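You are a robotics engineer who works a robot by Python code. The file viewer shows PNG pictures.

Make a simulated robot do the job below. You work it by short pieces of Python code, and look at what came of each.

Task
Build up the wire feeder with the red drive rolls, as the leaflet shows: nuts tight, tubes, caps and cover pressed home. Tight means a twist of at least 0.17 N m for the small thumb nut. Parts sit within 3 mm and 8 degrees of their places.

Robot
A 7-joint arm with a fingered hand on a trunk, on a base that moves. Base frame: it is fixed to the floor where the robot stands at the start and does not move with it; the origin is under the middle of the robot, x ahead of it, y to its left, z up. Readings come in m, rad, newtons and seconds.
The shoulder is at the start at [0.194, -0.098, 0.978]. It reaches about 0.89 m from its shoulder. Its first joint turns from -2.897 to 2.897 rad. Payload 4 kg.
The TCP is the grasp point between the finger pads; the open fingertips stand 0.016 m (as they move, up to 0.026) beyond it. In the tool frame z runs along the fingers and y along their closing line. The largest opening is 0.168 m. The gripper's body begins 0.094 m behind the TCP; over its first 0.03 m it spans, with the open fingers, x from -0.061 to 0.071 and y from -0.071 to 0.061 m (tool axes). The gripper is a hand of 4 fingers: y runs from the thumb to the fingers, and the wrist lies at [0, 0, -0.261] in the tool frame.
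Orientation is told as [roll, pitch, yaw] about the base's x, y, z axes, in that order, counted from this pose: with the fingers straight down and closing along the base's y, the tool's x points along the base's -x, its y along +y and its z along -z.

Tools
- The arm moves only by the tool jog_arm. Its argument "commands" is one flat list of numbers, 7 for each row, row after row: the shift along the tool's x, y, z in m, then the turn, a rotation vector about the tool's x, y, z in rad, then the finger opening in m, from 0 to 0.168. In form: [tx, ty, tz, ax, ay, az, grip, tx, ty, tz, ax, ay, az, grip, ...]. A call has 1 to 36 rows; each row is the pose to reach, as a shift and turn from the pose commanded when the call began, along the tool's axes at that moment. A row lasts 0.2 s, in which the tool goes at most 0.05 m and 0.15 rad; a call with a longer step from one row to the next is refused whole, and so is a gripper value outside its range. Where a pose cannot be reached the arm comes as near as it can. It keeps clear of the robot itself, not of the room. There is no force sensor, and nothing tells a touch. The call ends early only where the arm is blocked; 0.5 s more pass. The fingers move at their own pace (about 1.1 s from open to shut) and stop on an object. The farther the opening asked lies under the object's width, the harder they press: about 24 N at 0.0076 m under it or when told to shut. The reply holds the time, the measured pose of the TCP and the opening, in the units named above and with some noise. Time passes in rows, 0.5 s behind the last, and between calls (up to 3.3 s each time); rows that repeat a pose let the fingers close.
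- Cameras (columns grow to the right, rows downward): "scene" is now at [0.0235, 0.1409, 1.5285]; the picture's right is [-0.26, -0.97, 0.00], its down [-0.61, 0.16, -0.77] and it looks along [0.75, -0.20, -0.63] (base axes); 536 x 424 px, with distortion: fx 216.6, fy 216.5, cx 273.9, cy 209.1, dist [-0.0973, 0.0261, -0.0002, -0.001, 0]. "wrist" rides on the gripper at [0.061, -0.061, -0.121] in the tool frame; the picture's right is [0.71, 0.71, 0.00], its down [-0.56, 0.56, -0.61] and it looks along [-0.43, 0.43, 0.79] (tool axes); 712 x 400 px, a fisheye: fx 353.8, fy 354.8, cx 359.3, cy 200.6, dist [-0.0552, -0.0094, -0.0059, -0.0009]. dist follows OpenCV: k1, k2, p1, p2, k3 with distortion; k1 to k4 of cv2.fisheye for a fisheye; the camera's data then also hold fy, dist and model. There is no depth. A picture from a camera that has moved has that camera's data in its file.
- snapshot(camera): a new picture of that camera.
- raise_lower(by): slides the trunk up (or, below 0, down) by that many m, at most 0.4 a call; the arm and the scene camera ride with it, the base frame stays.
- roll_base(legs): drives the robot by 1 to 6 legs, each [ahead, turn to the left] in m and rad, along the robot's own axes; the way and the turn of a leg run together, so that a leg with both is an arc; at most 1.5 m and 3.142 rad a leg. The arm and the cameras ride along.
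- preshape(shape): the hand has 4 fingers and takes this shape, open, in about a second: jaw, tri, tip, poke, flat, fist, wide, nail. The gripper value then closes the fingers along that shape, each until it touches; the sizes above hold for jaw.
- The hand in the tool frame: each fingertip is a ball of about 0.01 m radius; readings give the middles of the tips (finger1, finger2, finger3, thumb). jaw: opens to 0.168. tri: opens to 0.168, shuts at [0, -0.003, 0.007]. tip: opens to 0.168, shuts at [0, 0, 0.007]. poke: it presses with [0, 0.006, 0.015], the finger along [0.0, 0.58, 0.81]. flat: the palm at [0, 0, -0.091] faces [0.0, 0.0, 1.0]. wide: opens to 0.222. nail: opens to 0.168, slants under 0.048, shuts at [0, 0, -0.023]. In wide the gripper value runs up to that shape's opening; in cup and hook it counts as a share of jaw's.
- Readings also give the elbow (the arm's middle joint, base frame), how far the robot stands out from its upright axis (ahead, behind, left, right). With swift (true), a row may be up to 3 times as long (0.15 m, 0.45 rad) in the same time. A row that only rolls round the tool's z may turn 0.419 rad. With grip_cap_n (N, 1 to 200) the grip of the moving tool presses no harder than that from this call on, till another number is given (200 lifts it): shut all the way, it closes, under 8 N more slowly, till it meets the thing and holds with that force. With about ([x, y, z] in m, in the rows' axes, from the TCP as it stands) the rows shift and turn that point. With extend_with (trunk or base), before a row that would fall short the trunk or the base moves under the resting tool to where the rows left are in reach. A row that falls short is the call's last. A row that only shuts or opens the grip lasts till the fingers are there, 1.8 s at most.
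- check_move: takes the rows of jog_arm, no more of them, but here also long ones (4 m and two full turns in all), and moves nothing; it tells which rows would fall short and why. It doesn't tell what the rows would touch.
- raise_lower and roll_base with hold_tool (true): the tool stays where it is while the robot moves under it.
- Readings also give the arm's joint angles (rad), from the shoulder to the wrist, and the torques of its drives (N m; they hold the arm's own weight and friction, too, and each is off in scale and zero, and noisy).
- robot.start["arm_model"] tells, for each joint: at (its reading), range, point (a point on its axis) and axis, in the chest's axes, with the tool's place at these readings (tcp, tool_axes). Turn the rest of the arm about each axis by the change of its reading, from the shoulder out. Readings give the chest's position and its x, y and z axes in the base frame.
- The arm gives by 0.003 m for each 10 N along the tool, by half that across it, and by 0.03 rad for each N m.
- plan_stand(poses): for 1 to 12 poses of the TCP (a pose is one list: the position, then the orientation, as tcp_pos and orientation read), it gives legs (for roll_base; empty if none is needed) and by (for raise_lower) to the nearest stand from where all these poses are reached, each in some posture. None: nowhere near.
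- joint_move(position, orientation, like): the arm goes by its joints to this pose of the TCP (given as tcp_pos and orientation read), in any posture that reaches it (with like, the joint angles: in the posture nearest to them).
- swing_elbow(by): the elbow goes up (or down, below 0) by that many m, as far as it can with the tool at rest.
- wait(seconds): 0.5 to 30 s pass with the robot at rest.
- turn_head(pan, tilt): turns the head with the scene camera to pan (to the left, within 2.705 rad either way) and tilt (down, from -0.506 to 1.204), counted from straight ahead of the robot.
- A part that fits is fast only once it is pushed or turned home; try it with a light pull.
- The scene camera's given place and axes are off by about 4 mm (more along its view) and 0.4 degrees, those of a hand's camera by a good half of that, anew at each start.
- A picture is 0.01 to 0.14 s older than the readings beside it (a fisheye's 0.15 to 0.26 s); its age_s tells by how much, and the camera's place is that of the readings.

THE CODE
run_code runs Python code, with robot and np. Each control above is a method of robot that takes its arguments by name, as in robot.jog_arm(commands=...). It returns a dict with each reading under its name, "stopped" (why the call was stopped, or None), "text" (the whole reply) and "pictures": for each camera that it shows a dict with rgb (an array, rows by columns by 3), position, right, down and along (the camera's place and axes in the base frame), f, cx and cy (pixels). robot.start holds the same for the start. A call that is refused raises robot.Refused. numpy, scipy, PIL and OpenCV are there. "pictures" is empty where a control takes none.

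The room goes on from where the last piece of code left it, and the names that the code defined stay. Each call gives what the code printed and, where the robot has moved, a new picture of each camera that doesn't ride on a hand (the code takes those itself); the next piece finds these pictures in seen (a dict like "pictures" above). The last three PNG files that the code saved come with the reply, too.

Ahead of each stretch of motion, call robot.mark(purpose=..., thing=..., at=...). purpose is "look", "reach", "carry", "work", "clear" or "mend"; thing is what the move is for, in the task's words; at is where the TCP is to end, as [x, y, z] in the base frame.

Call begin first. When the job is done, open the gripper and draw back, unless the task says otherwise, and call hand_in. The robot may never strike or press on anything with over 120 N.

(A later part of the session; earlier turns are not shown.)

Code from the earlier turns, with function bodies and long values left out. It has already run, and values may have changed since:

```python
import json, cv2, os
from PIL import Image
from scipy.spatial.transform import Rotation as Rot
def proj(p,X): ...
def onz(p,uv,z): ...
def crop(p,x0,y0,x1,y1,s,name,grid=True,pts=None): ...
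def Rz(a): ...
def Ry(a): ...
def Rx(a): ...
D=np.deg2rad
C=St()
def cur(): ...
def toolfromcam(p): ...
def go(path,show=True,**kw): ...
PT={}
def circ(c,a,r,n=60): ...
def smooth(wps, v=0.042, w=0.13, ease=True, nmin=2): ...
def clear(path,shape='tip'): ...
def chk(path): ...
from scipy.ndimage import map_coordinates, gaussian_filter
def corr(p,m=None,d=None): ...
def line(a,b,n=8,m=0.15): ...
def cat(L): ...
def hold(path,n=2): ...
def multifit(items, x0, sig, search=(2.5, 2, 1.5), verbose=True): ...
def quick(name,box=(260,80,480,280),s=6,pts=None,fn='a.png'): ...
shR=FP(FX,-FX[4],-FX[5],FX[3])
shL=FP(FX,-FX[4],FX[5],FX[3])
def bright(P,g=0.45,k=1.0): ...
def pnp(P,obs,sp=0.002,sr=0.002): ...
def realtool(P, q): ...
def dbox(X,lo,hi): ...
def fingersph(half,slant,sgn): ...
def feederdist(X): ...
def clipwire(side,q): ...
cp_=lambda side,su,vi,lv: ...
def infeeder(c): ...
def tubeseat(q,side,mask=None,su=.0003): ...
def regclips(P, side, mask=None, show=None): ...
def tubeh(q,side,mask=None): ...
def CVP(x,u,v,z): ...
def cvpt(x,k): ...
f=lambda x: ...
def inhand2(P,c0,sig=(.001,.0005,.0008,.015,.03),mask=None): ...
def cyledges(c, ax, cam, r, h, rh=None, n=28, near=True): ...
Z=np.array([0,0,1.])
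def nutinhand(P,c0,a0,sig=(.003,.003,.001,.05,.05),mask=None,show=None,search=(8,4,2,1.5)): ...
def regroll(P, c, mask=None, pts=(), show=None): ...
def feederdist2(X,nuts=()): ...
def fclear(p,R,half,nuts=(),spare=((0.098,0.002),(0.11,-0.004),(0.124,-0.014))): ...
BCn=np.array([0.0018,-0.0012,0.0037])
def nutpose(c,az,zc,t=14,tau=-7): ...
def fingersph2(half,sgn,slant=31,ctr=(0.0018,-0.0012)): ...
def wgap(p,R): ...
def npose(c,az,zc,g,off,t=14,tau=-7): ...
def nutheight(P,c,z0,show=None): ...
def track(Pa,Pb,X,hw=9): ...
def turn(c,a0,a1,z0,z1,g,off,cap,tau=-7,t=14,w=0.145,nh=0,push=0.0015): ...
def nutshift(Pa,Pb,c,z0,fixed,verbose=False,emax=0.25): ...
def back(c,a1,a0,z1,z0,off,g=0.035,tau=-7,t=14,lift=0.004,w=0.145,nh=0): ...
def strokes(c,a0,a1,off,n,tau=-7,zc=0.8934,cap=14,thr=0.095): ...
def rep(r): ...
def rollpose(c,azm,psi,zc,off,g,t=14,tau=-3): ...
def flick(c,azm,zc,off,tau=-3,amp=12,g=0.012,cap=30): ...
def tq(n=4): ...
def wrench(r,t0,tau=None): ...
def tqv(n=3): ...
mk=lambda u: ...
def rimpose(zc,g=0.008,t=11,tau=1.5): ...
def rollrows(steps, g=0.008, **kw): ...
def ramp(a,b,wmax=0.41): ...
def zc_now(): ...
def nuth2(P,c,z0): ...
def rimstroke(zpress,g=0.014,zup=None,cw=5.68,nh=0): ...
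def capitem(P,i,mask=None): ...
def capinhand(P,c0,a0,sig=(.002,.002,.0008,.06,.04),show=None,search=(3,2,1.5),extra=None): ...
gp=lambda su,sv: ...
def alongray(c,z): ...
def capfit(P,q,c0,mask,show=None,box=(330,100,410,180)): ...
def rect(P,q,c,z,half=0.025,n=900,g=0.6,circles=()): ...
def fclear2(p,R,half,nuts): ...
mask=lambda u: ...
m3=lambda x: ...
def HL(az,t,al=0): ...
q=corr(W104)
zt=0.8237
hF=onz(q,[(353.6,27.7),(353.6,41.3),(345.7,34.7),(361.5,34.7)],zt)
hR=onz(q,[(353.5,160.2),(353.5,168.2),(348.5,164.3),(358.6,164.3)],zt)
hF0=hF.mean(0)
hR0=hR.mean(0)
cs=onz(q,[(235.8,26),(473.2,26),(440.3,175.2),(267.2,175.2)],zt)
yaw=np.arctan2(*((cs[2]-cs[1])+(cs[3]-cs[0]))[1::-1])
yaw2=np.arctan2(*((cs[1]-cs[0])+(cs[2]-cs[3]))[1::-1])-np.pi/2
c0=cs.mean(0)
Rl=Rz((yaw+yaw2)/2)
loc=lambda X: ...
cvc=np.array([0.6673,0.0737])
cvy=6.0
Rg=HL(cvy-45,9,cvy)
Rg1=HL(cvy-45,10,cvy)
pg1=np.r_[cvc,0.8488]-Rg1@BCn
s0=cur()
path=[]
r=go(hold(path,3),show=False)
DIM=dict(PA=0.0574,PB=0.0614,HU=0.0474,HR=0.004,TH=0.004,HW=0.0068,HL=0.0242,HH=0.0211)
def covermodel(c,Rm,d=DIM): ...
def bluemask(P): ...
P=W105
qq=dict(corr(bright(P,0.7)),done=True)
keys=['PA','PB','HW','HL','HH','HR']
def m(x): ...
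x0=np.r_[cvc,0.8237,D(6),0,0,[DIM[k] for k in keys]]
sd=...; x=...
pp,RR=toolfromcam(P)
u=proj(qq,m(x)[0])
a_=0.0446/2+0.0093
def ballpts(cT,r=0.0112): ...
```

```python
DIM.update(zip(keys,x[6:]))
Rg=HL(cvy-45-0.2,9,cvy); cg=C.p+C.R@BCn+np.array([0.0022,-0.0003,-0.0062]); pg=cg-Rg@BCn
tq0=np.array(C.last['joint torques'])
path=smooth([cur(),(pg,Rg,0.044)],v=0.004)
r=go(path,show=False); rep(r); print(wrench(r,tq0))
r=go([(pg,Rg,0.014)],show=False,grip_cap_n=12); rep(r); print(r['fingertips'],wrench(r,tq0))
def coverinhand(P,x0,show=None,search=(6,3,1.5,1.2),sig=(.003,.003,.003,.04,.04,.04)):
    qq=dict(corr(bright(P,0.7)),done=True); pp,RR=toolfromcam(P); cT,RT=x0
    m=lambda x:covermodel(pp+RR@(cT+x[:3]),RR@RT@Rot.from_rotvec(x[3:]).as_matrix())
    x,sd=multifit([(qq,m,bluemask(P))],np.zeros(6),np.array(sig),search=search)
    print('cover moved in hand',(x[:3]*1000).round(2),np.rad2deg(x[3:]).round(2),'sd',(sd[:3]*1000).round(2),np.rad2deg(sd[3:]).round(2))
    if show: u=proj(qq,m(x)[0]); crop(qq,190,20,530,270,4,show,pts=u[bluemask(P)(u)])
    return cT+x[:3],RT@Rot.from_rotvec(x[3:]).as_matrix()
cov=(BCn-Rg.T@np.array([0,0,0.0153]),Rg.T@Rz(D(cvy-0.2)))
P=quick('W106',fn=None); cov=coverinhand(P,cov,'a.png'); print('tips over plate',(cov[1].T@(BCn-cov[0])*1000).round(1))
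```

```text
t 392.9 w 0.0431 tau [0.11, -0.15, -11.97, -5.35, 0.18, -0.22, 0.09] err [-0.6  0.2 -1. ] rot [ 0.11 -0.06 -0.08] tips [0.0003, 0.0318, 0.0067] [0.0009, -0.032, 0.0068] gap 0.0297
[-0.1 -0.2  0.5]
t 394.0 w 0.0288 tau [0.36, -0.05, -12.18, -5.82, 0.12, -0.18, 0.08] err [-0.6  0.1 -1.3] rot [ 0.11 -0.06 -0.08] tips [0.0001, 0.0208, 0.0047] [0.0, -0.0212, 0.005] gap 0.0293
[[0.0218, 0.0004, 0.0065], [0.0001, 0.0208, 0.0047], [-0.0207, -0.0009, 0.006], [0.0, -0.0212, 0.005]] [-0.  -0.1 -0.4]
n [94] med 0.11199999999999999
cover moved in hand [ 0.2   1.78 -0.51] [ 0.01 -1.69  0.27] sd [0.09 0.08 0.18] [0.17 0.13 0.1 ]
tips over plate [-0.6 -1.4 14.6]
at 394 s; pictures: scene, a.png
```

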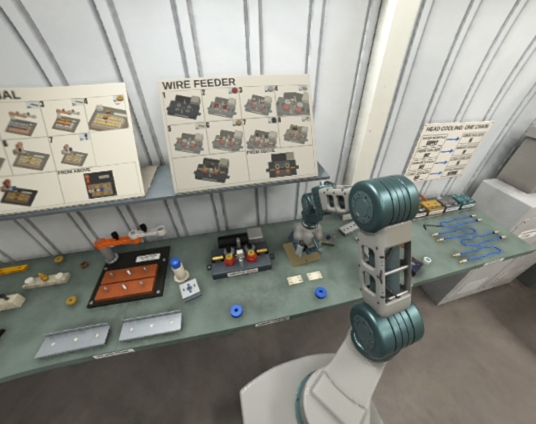

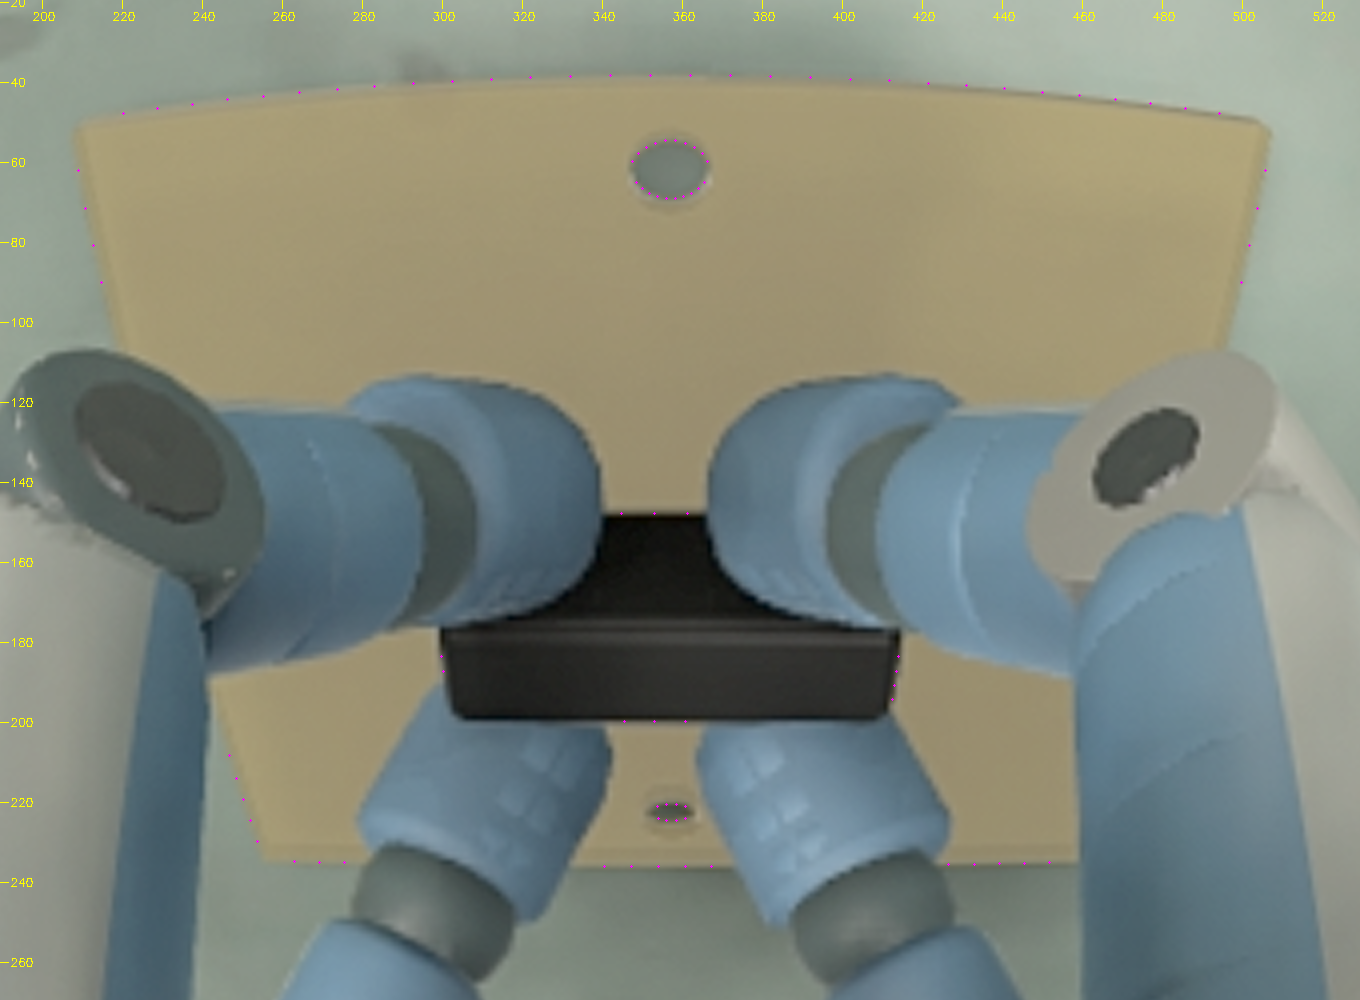

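```python
s0=cur()
hF=np.array(PT['postF']); hB=np.array(PT['postB']); pc=(hF+hB)/2; fy=np.rad2deg(np.arctan2(*(hB-hF)[1::-1])); print(pc,fy)
wps=[s0,(s0[0]+[-0.001,0,0.012],HL(cvy-45.2,9.6,cvy),0.014),(s0[0]+[-0.008,0.004,0.05],HL(cvy-45.2,12.5,cvy),0.014),(np.array([0.658,0.105,0.935]),HL(-41,14,4),0.014),(np.array([0.660,0.16,0.955]),HL(-43,14,2),0.014)]
path=smooth(wps,v=0.03)
def corners(p,R,cov): return np.array([p+R@(cov[0]+cov[1]@np.array([a*DIM['PA'],b*DIM['PB'],-0.004])) for a,b in((-1,-1),(-1,1),(1,1),(1,-1))])
for p,R,g in path: K=corners(p,R,cov); print(p.round(3),wgap(p,R),K[:,2].round(3),K[:,1].max().round(3))
chk(path)
robot.mark(purpose="carry",thing="cover onto the two posts",at=[0.671,0.3205,0.922])
r=go(hold(path,1),show=False); rep(r); print(r['fingertips'])
P=quick('W107',fn=None); cov1=coverinhand(P,cov,'a.png',search=(10,6,3,1.5),sig=(.003,.003,.003,.05,.1,.04)); print('tips over plate',(cov1[1].T@(BCn-cov1[0])*1000).round(1))
print('cover rot',np.rad2deg(Rot.from_matrix(C.R@cov1[1]).as_euler('xyz')).round(2))
```

```text
[0.66987346 0.32041376 0.90875019] 0.7430372296017922
[0.67  0.073 0.861] -9.1 [0.836 0.836 0.841 0.841] 0.142
[0.665 0.075 0.887] 4.4 [0.86  0.86  0.869 0.869] 0.144
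[0.661 0.083 0.912] 14.4 [0.883 0.883 0.895 0.895] 0.152
[0.658 0.101 0.932] 20.5 [0.903 0.903 0.915 0.916] 0.168
[0.658 0.123 0.945] 21.4 [0.916 0.916 0.929 0.929] 0.189
[0.659 0.148 0.953] 20.5 [0.924 0.924 0.937 0.938] 0.214
[0.66  0.16  0.955] 19.6 [0.926 0.926 0.939 0.939] 0.225
t 395.9 w 0.0288 tau [0.91, 0.5, -9.52, -6.87, 0.13, -0.4, -0.01] err [-1.   1.7  0.6] rot [-0.02  0.02 -0.09] tips [0.0001, 0.0208, 0.0047] [0.0, -0.0212, 0.005] gap 0.0234
[[0.0218, 0.0004, 0.0065], [0.0001, 0.0208, 0.0047], [-0.0207, -0.0009, 0.006], [0.0, -0.0212, 0.005]]
n [95] med 0.105
cover moved in hand [-0.13  0.23 -0.18] [-0.11 -0.73  0.  ] sd [0.08 0.08 0.17] [0.18 0.13 0.11]
tips over plate [-0.6 -1.5 14.4]
cover rot [-0.16 -7.42  2.28]
at 396 s; pictures: scene, a.png
```

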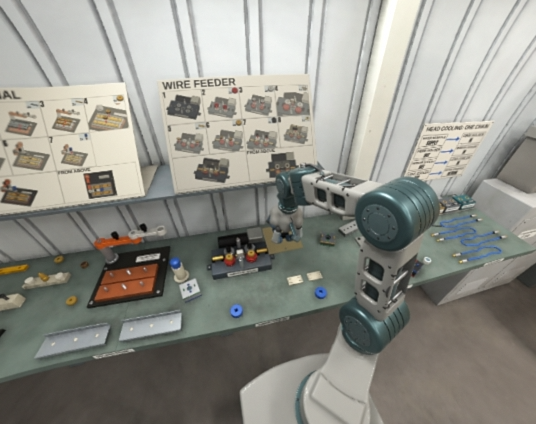

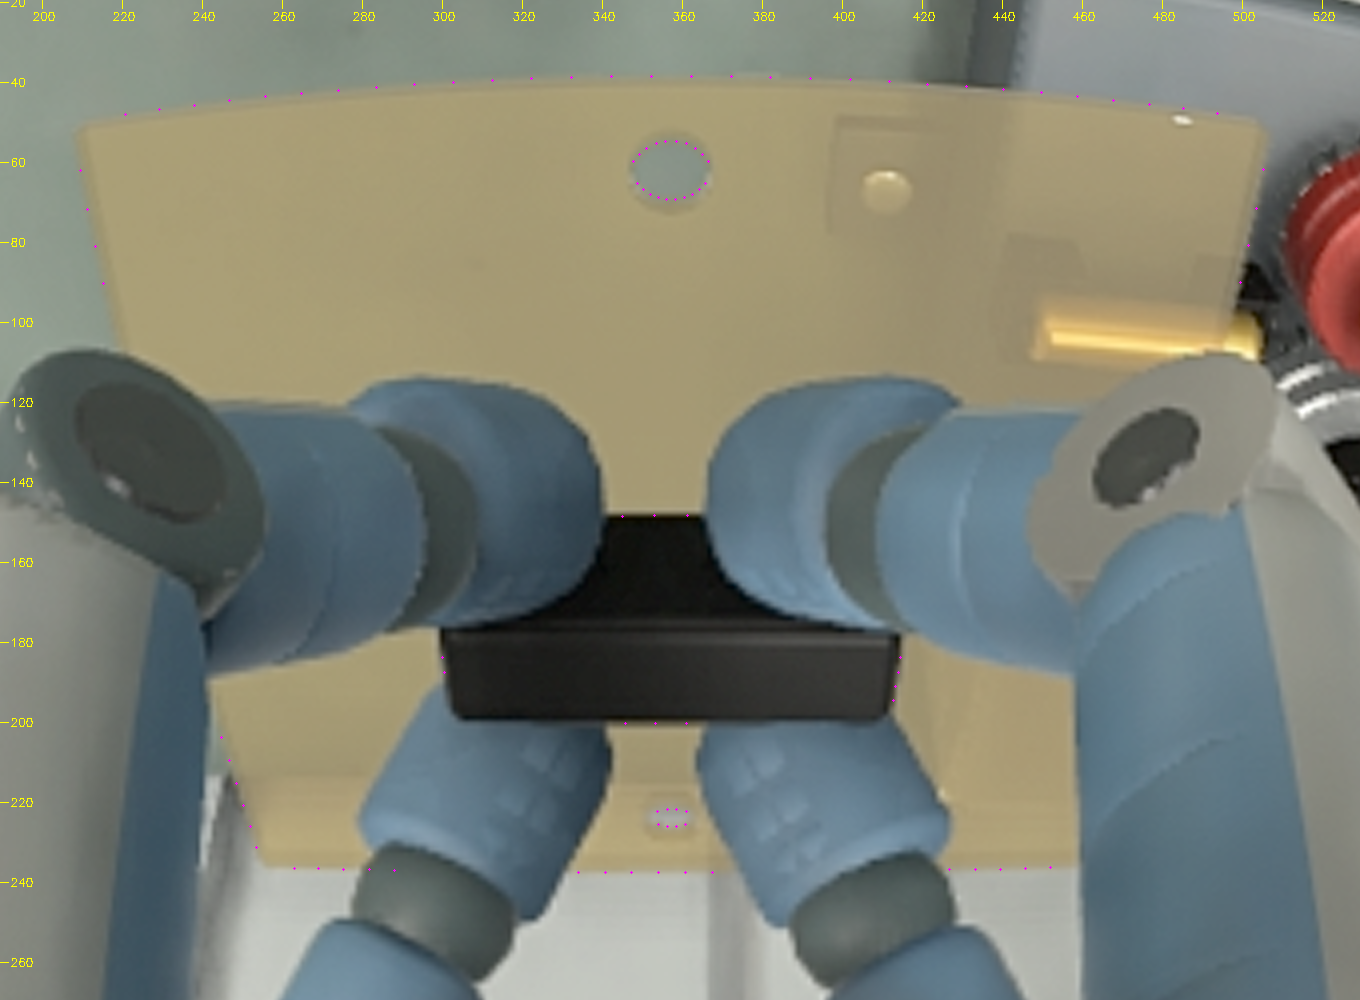

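```python
cov=cov1
def coverpose(az,t,holeF,cov):
    R=HL(az,t,az+45); return holeF-R@(cov[0]+cov[1]@np.array([-DIM['HU'],0,-0.004])),R
azp=-43-(2.28-fy)
pH,RH=coverpose(azp,14,np.r_[hF[:2],0.9095+0.0045],cov); print(pH,wgap(pH,RH),np.rad2deg(Rot.from_matrix(RH@cov[1]).as_euler('xyz')).round(2))
wps=[cur(),(np.array([0.663,0.26,0.956]),HL(azp,14,azp+45),0.014),(pH+[-0.001,-0.008,0.008],RH,0.014),(pH,RH,0.014)]
path=smooth(wps,v=0.035)
for p,R,g in path: K=corners(p,R,cov); print(p.round(3),wgap(p,R),K[:,2].round(3),clear([(p,R,0.03)]))
chk(path)
r=go(hold(path,2),show=False); rep(r); tq0=np.array(r['joint torques'])
P=quick('W108',fn=None); cov1=coverinhand(P,cov,None,search=(3,1.5,1.2),sig=(.001,.001,.001,.02,.03,.02))
Image.fromarray(bright(P,0.7)['rgb']).resize((1424,800),Image.BICUBIC).save('b.png')
q=corr(P)
crop(bright(P,0.7),325,20,390,95,14,'a.png',pts=proj(q,np.vstack([circ(np.r_[hF[:2],0.9088],Z,0.002,12),circ(np.r_[hF[:2],0.8993],Z,0.006,24)])))
crop(bright(P,0.7),325,175,390,250,14,'c.png',pts=proj(q,np.vstack([circ(np.r_[hB[:2],0.9088],Z,0.002,12),circ(np.r_[hB[:2],0.8993],Z,0.006,24)])))
```

```text
[0.66772702 0.31851298 0.94243334] 11.9 [-0.16 -7.42  0.74]
[0.66  0.178 0.955] 19.5 [0.926 0.926 0.94  0.941] [0.02]
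[0.661 0.21  0.956] 18.7 [0.926 0.926 0.941 0.941] [0.019]
[0.662 0.243 0.956] 17.4 [0.926 0.926 0.941 0.941] [0.018]
[0.664 0.275 0.956] 15.8 [0.926 0.926 0.94  0.941] [0.016]
[0.666 0.308 0.951] 13.2 [0.922 0.921 0.936 0.936] [0.016]
[0.668 0.319 0.942] 11.9 [0.913 0.913 0.927 0.928] [0.018]
t 397.9 w 0.0287 tau [0.87, 0.1, -12.14, -6.49, 0.24, -0.32, 0.03] err [-2.2  1.6 -2.3] rot [-0.06 -0.02  0.02] tips [0.0001, 0.0208, 0.0047] [0.0, -0.0212, 0.005] gap 0.0219
n [97] med 0.119
cover moved in hand [-0.02 -0.05  0.07] [-0.   -0.11 -0.09] sd [0.08 0.08 0.17] [0.17 0.13 0.1 ]
at 398 s; pictures: scene, b.png, a.png, c.png
```

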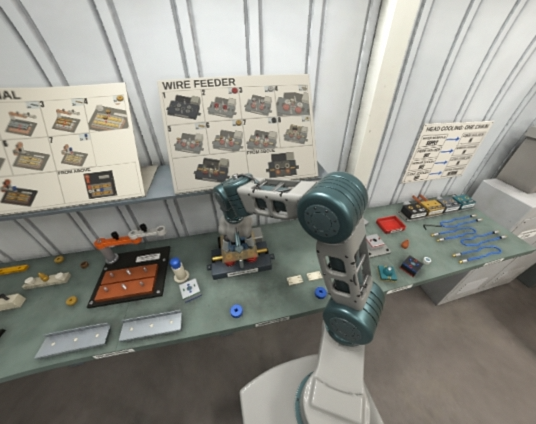

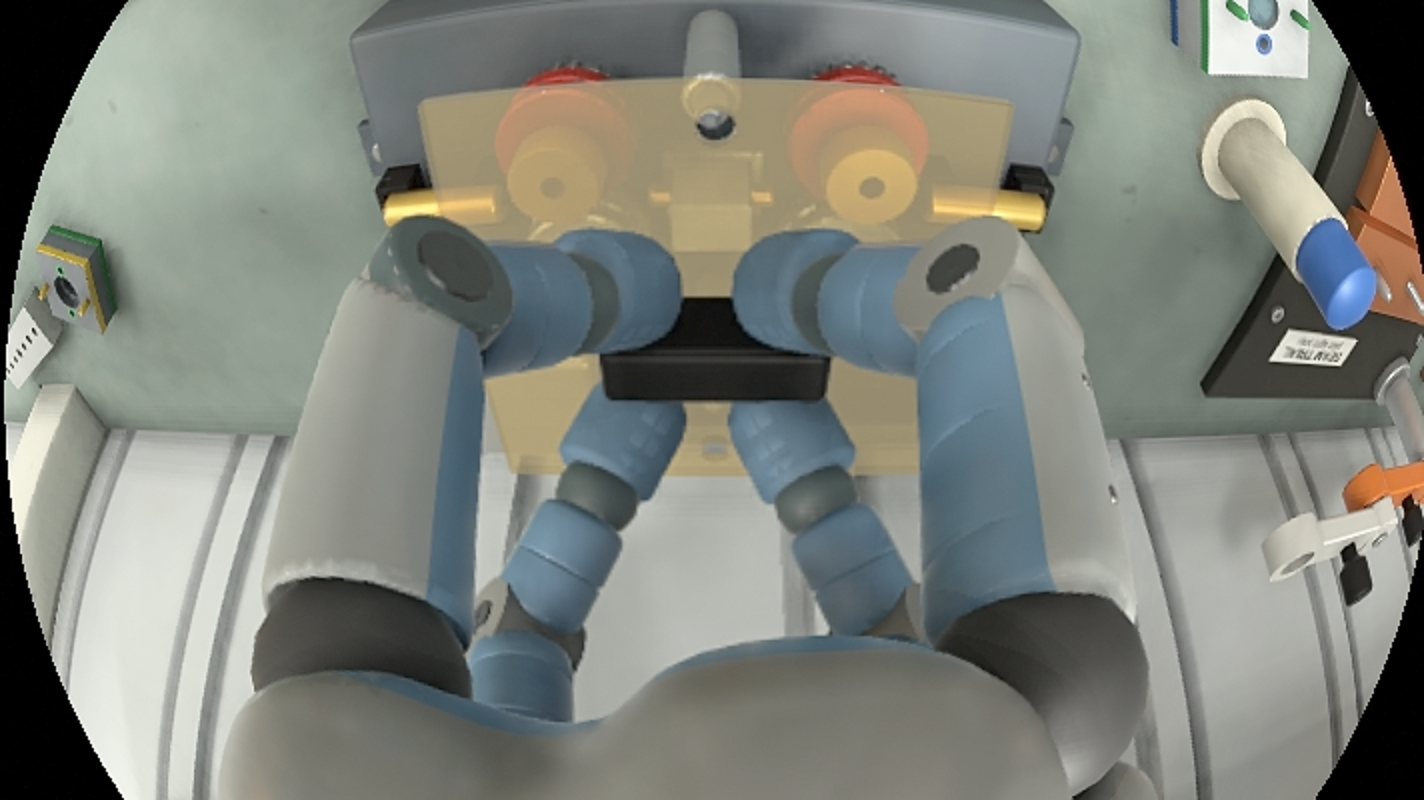

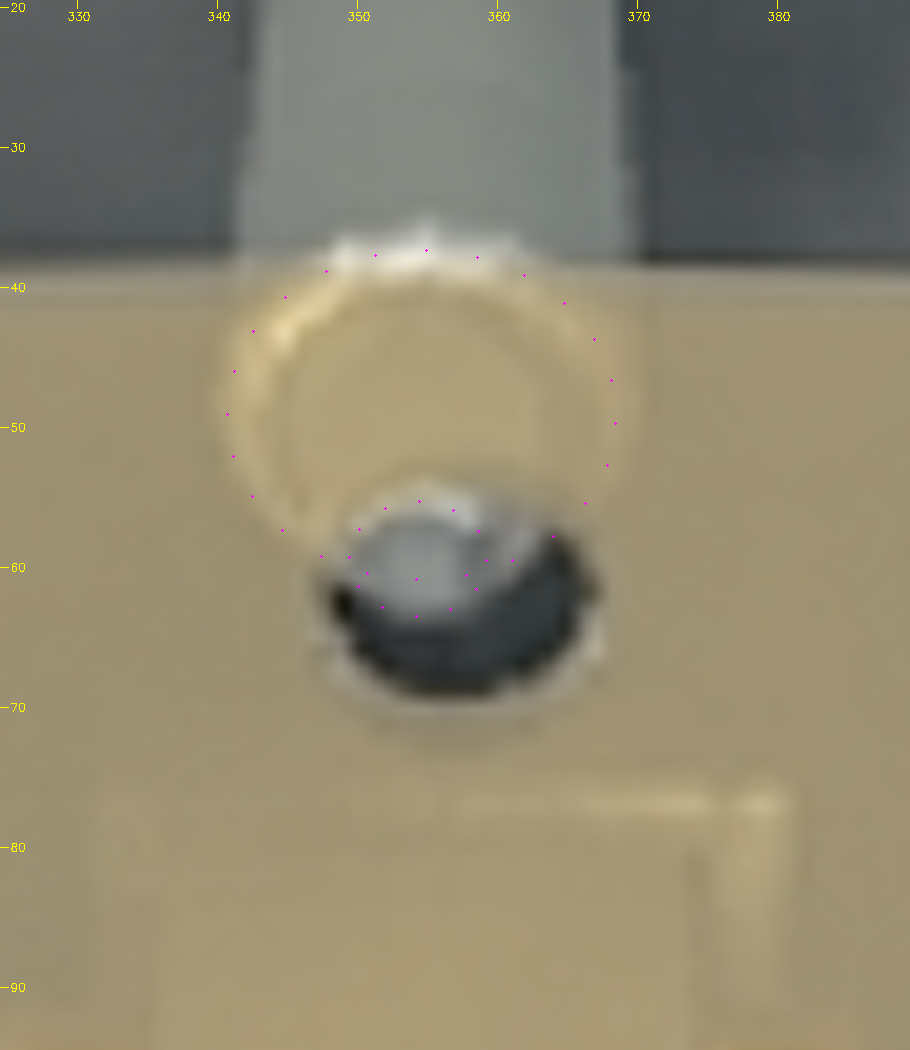

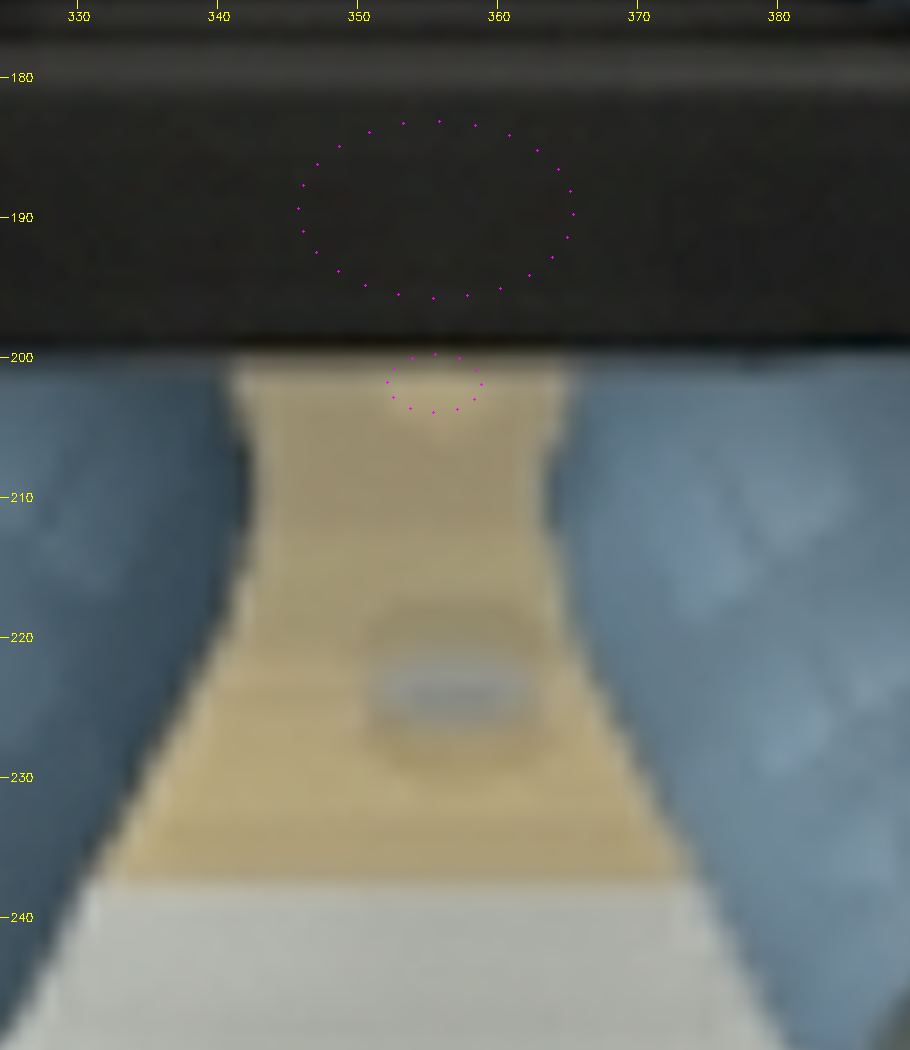

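```python
cov=cov1; P=W108
crop(bright(P,0.7),255,70,300,115,12,'a.png',pts=proj(corr(P),circ(np.r_[shR[:2],0.8926],Z,0.003,12))); A1=np.array(Image.open('a.png'))
crop(bright(P,0.7),413,70,458,115,12,'a.png',pts=proj(corr(P),circ(np.r_[shL[:2],0.8926],Z,0.003,12))); A2=np.array(Image.open('a.png'))
Image.fromarray(np.hstack([A1,A2])).save('a.png')
def holes(P,q,cov):
    pp,RR=realtool(P,q); c=pp+RR@cov[0]; Rm=RR@cov[1]
    f=c+Rm@np.array([-DIM['HU'],0,-0.004]); b=c+Rm@np.array([DIM['HU'],0,-0.004])
    print('front hole - post',((f-hF)*1000).round(2),'rear',((b-hB)*1000).round(2),'rot',np.rad2deg(Rot.from_matrix(Rm).as_euler('xyz')).round(2),'tool err',((pp-C.p)*1000).round(1)); return f,b
holes(P,corr(P),cov)
q=pnp(P,[('postF',(354.7,59.5),0.6),('postFsh',(355.2,48.8),0.7),('postB',(356.1,202.3),0.8),(np.r_[shR[:2],0.8926],(276.2,93.6),0.7),(np.r_[shL[:2],0.8926],(435.8,93.6),0.7)])
f_,b_=holes(P,q,cov)
```

```text
front hole - post [-1.29  1.23  3.14] rear [-1.91  1.06 15.45] rot [-0.14 -7.46  0.65] tool err [-1.3  1.2 -2. ]
pose fix mm/mrad [ 0.63 -0.31 -0.95 -0.27 -0.28 -0.25] sd [0.43 0.18 0.65] max res 0.8
front hole - post [-0.65  0.92  2.17] rear [-1.27  0.73 14.51] rot [-0.16 -7.48  0.63] tool err [-0.6  0.9 -3. ]
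at 398 s; pictures: a.png
```

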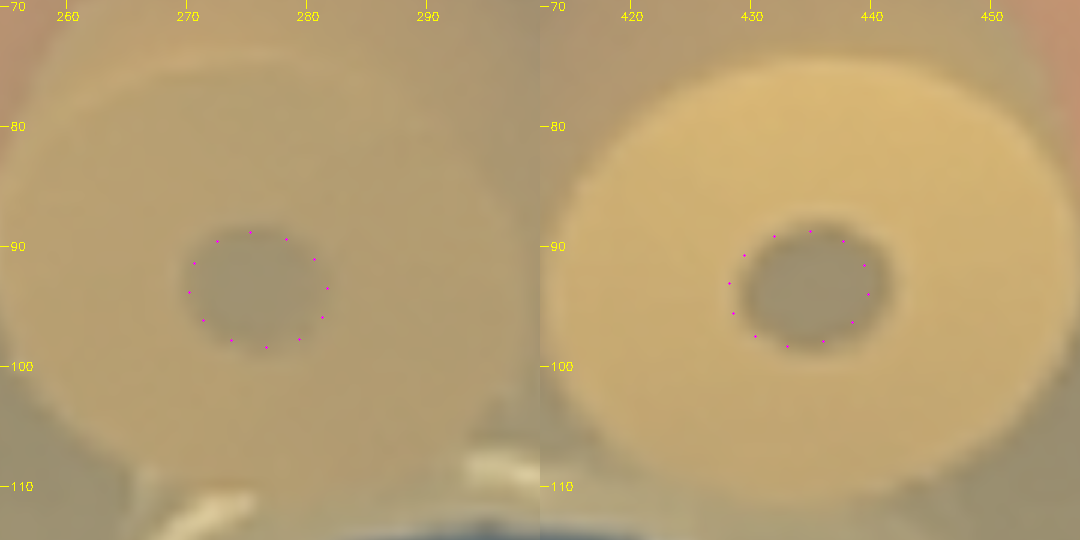

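```python
pa=C.p.copy(); Ra=Rz(D(0.1))@C.R
path=[(pa+np.array(d)*1e-3,Ra,0.014) for d in[(0.7,-0.8,-0.7),(0.8,-0.9,-2.2),(0.8,-0.9,-4.2),(0.8,-0.9,-6.5),(0.8,-0.9,-9),(1.0,-0.9,-11),(1.3,-0.9,-12.5)]]
r=go(hold(path,1),show=False); rep(r); print(wrench(r,tq0))
P=quick('W109',fn=None); cov1=coverinhand(P,cov,None,search=(4,1.5,1.2),sig=(.001,.001,.001,.02,.05,.02))
q=corr(P); holes(P,q,cov1)
crop(bright(P,0.7),325,25,390,100,14,'a.png',pts=proj(q,np.vstack([circ(np.r_[hF[:2],0.9088],Z,0.002,12),circ(np.r_[hF[:2],0.8993],Z,0.006,24)])))
crop(bright(P,0.7),325,175,390,250,14,'c.png',pts=proj(q,np.vstack([circ(np.r_[hB[:2],0.9088],Z,0.002,12),circ(np.r_[hB[:2],0.8993],Z,0.006,24)])))
```

```text
t 400.0 w 0.0288 tau [0.69, 0.57, -12.26, -6.99, 0.56, -0.65, 0.06] err [-1.   2.   0.2] rot [-0.02  0.18 -0.04] tips [0.0001, 0.0208, 0.0047] [0.0, -0.0212, 0.005] gap 0.015
[-1.6 -0.1 -0. ]
n [86] med 0.161
cover moved in hand [ 0.27 -0.26 -0.26] [0.25 1.23 0.03] sd [0.08 0.08 0.18] [0.18 0.15 0.1 ]
front hole - post [-0.33  0.34 -6.86] rear [-0.69  0.22  3.21] rot [ 0.21 -6.1   0.67] tool err [-0.9  1.2 -0.8]
at 400 s; pictures: scene, a.png, c.png
```

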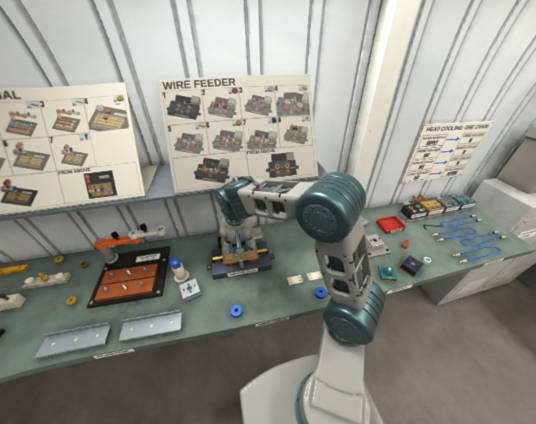

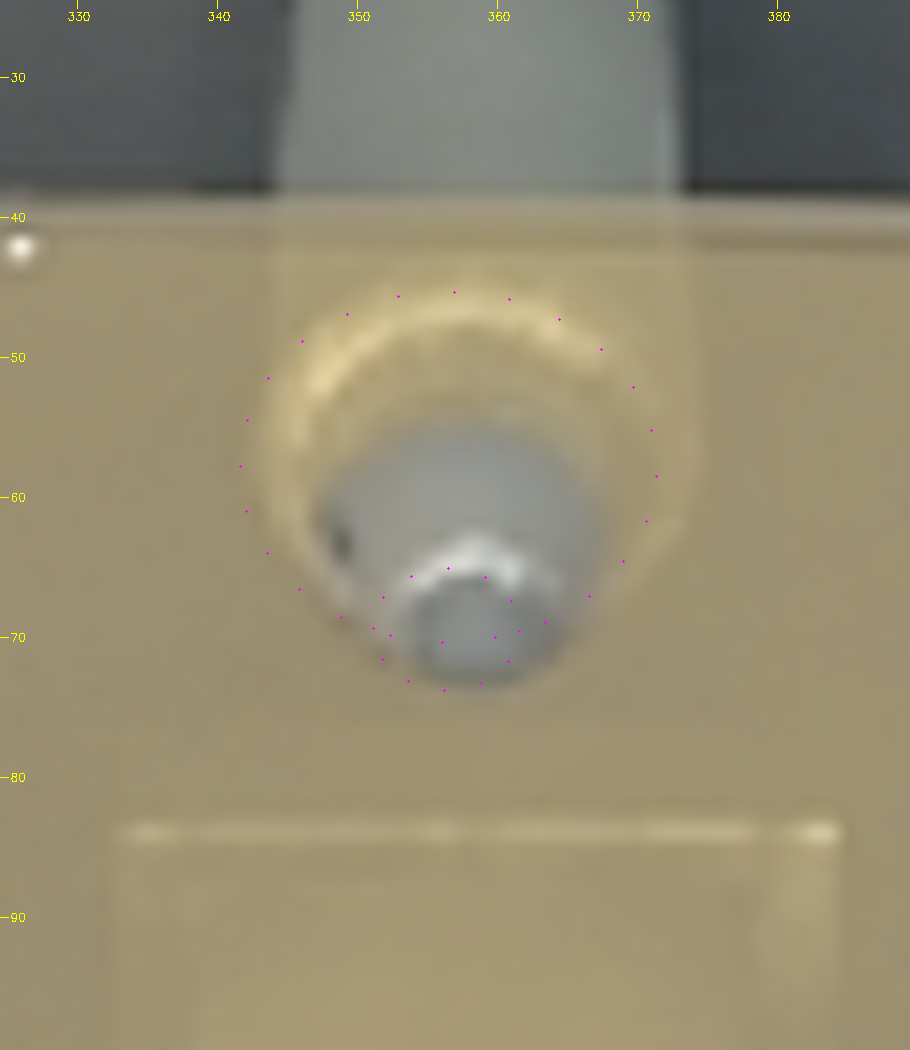

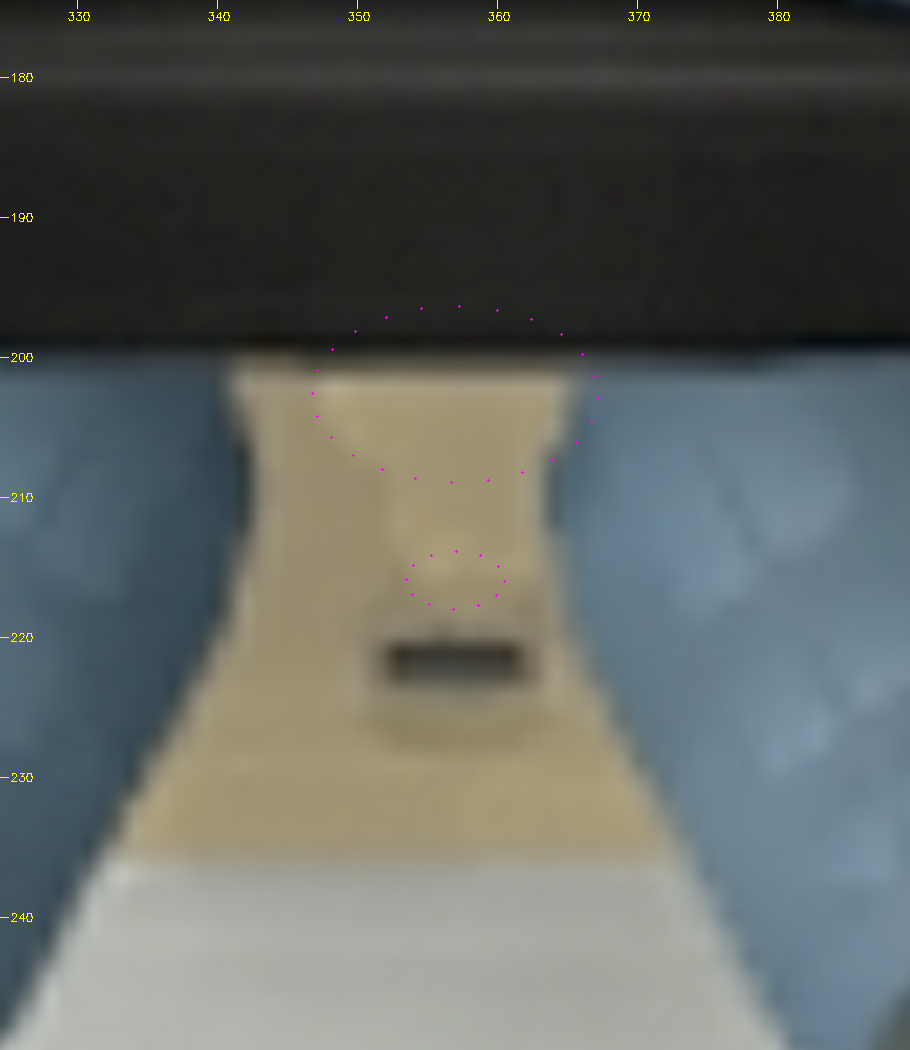

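```python
pb=C.p.copy(); cov=cov1
path=[(pb+np.array(d)*1e-3,Ra,0.014) for d in[(0.5,0.1,-1.5),(1.0,0.1,-3),(1.5,0.2,-4.5),(1.9,0.2,-6),(2.2,0.2,-7.5),(2.3,0.2,-8.7)]]
r=go(hold(path,1),show=False); rep(r); print(wrench(r,tq0))
P=quick('W110',fn=None); cov1=coverinhand(P,(cov[0],cov[1]@Ry(D(5))),'b.png',search=(6,3,1.5,1.2),sig=(.002,.002,.002,.02,.05,.02))
q=corr(P); holes(P,q,cov1)
crop(bright(P,0.7),325,25,390,100,14,'a.png',pts=proj(q,np.vstack([circ(np.r_[hF[:2],0.9088],Z,0.002,12),circ(np.r_[hF[:2],0.8993],Z,0.006,24)])))
crop(bright(P,0.7),325,175,390,250,14,'c.png',pts=proj(q,np.vstack([circ(np.r_[hB[:2],0.9088],Z,0.002,12),circ(np.r_[hB[:2],0.8993],Z,0.006,24)])))
```

```text
t 401.9 w 0.029 tau [2.25, 1.99, -9.56, -4.94, 1.25, -0.35, 0.06] err [-3.1  2.9  3.4] rot [0.1  0.54 0.1 ] tips [-0.0001, 0.0207, 0.0054] [0.0, -0.0212, 0.005] gap 0.0095
[-3.5  2.7  6.2]
n [82] med 0.182
cover moved in hand [ 0.88 -0.62 -0.17] [-0.1   0.8  -0.11] sd [0.09 0.09 0.19] [0.18 0.13 0.11]
front hole - post [-0.31  0.67 -7.56] rear [-0.13  0.77 -7.48] rot [ 0.17 -0.05  0.8 ] tool err [-1.3  1.2  2.3]
at 402 s; pictures: scene, b.png, a.png, c.png
```

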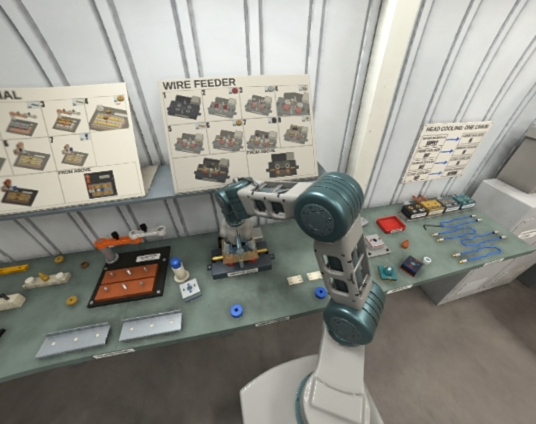

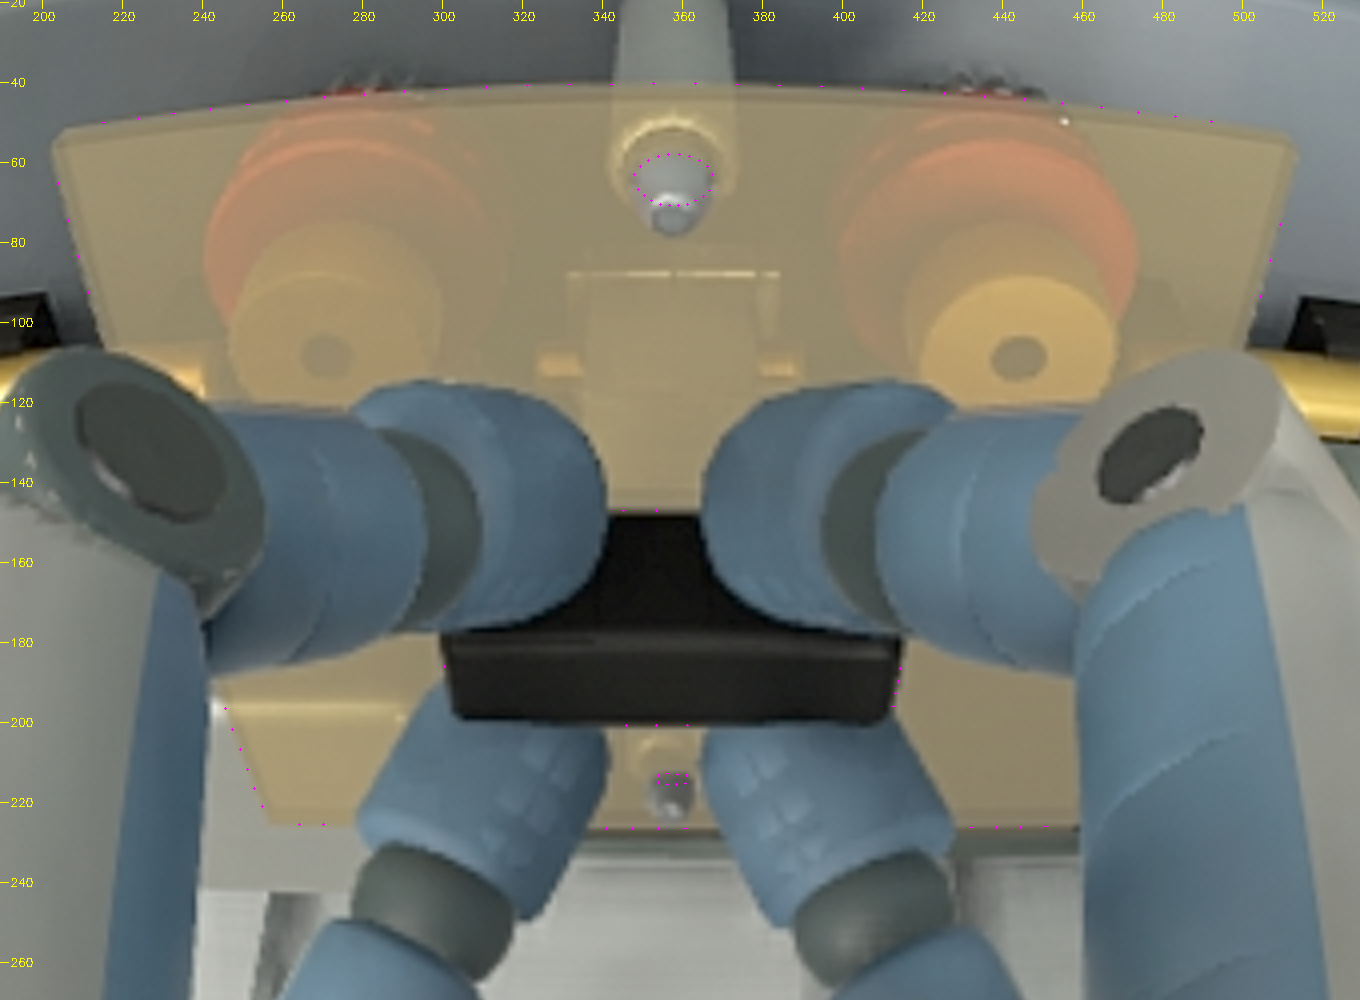

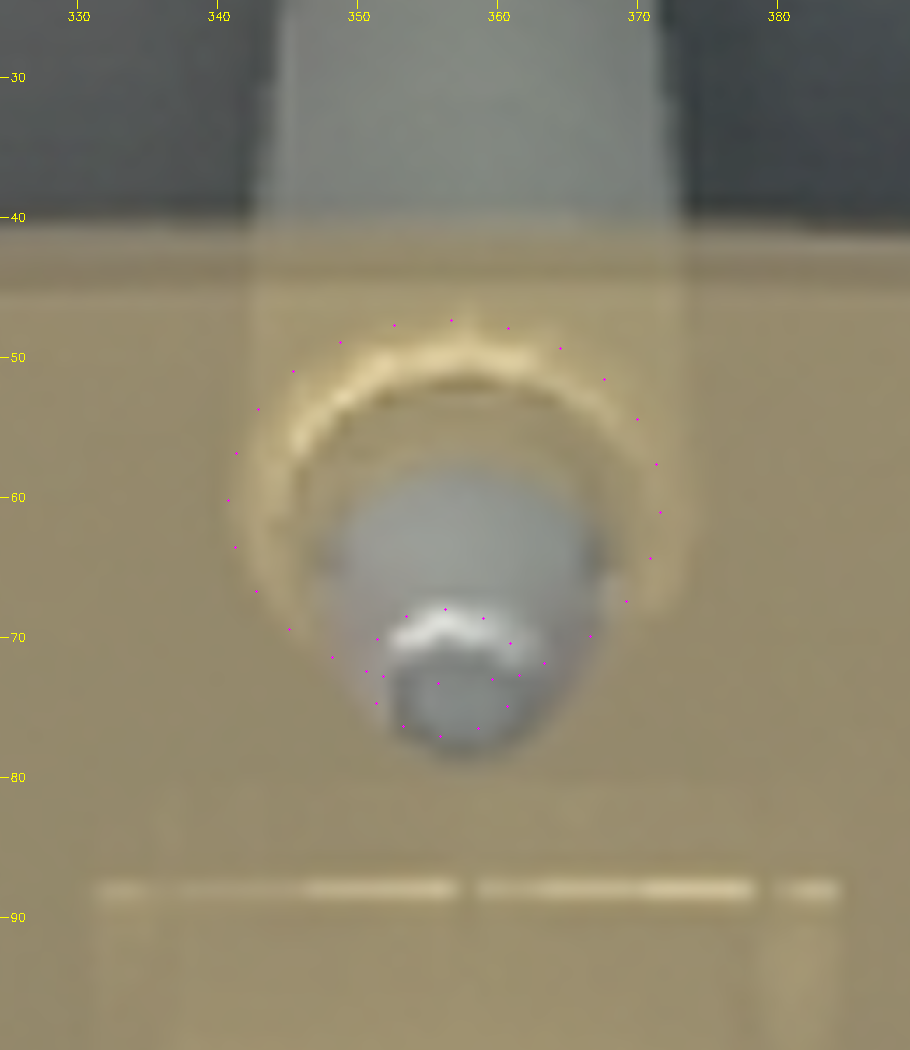

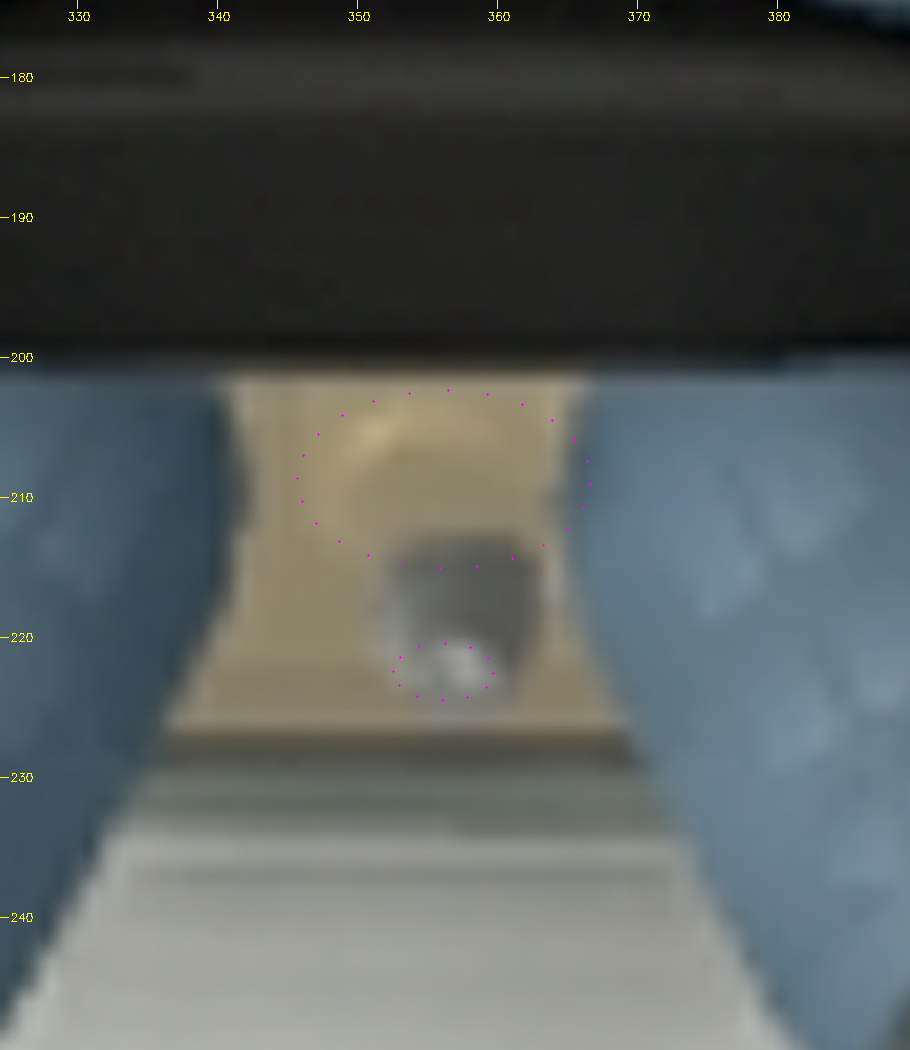

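```python
pb=C.p.copy(); cov=cov1; print('tips over plate',(cov1[1].T@(BCn-cov1[0])*1000).round(1))
def reg2(P,obs): 
    q=pnp(P,[(k,u,0.6) for k,u in obs],sp=0.003); return q
q=reg2(W110,[('postF',(357.6,74.7)),('postB',(357.2,222.8)),(np.r_[shR[:2],0.8926],(271,108.6)),(np.r_[shL[:2],0.8926],(444,108.8))]); holes(W110,q,cov)
robot.mark(purpose="work",thing="press the cover home",at=list(map(float,pb+[-0.001,0.001,-0.016])))
path=[(pb+np.array(d)*1e-3,Ra,0.014) for d in[(-0.6,0.5,-2),(-1.0,0.9,-4.5),(-1.2,1.0,-7),(-1.2,1.0,-9)]]
r=go(hold(path,1),show=False); rep(r); print(wrench(r,tq0),r['fingertips'])
P=quick('W111',fn=None); cov1=coverinhand(P,cov,'b.png',search=(5,3,1.5,1.2),sig=(.002,.002,.002,.02,.05,.02))
q=corr(P); holes(P,q,cov1); print('tips over plate',(cov1[1].T@(BCn-cov1[0])*1000).round(1))
Image.fromarray(np.hstack([crop(bright(W,0.7),335,35,380,95,14,'a.png') for W in(W110,W111)])).save('a.png')
Image.fromarray(np.hstack([crop(bright(W,0.7),335,190,380,240,14,'c.png') for W in(W110,W111)])).save('c.png')
```

```text
tips over plate [-0.9 -1.6 14.2]
pose fix mm/mrad [-0.42 -0.6  -0.17 -0.04 -1.02 -0.19] sd [0.39 0.15 0.5 ] max res 1.6
front hole - post [-0.7   0.08 -7.78] rear [-0.52  0.16 -7.6 ] rot [ 0.17 -0.11  0.79] tool err [-1.8  0.6  2.2]
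t 403.0 w 0.0305 tau [0.41, -0.19, -2.7, 0.09, -0.47, 0.26, 0.18] err [-2.1  2.1 11.9] rot [ 0.22  0.18 -0.07] tips [-0.0002, 0.0214, 0.0047] [-0.0001, -0.0199, 0.0035] gap 0.0113
[-1.8 -1.6 23.2] [[0.0211, 0.0001, 0.0046], [-0.0002, 0.0214, 0.0047], [-0.0207, -0.0009, 0.006], [-0.0001, -0.0199, 0.0035]]
n [81] med 0.154
cover moved in hand [-0.12  0.19 -0.44] [ 0.13 -0.22  0.22] sd [0.09 0.1  0.21] [0.18 0.14 0.11]
front hole - post [-0.69  0.59 -8.61] rear [-0.51  0.66 -7.77] rot [ 0.36 -0.5   0.78] tool err [-0.7  0.1 10.2]
tips over plate [-0.9 -1.6 13.8]
at 403 s; pictures: scene, b.png, a.png, c.png
```

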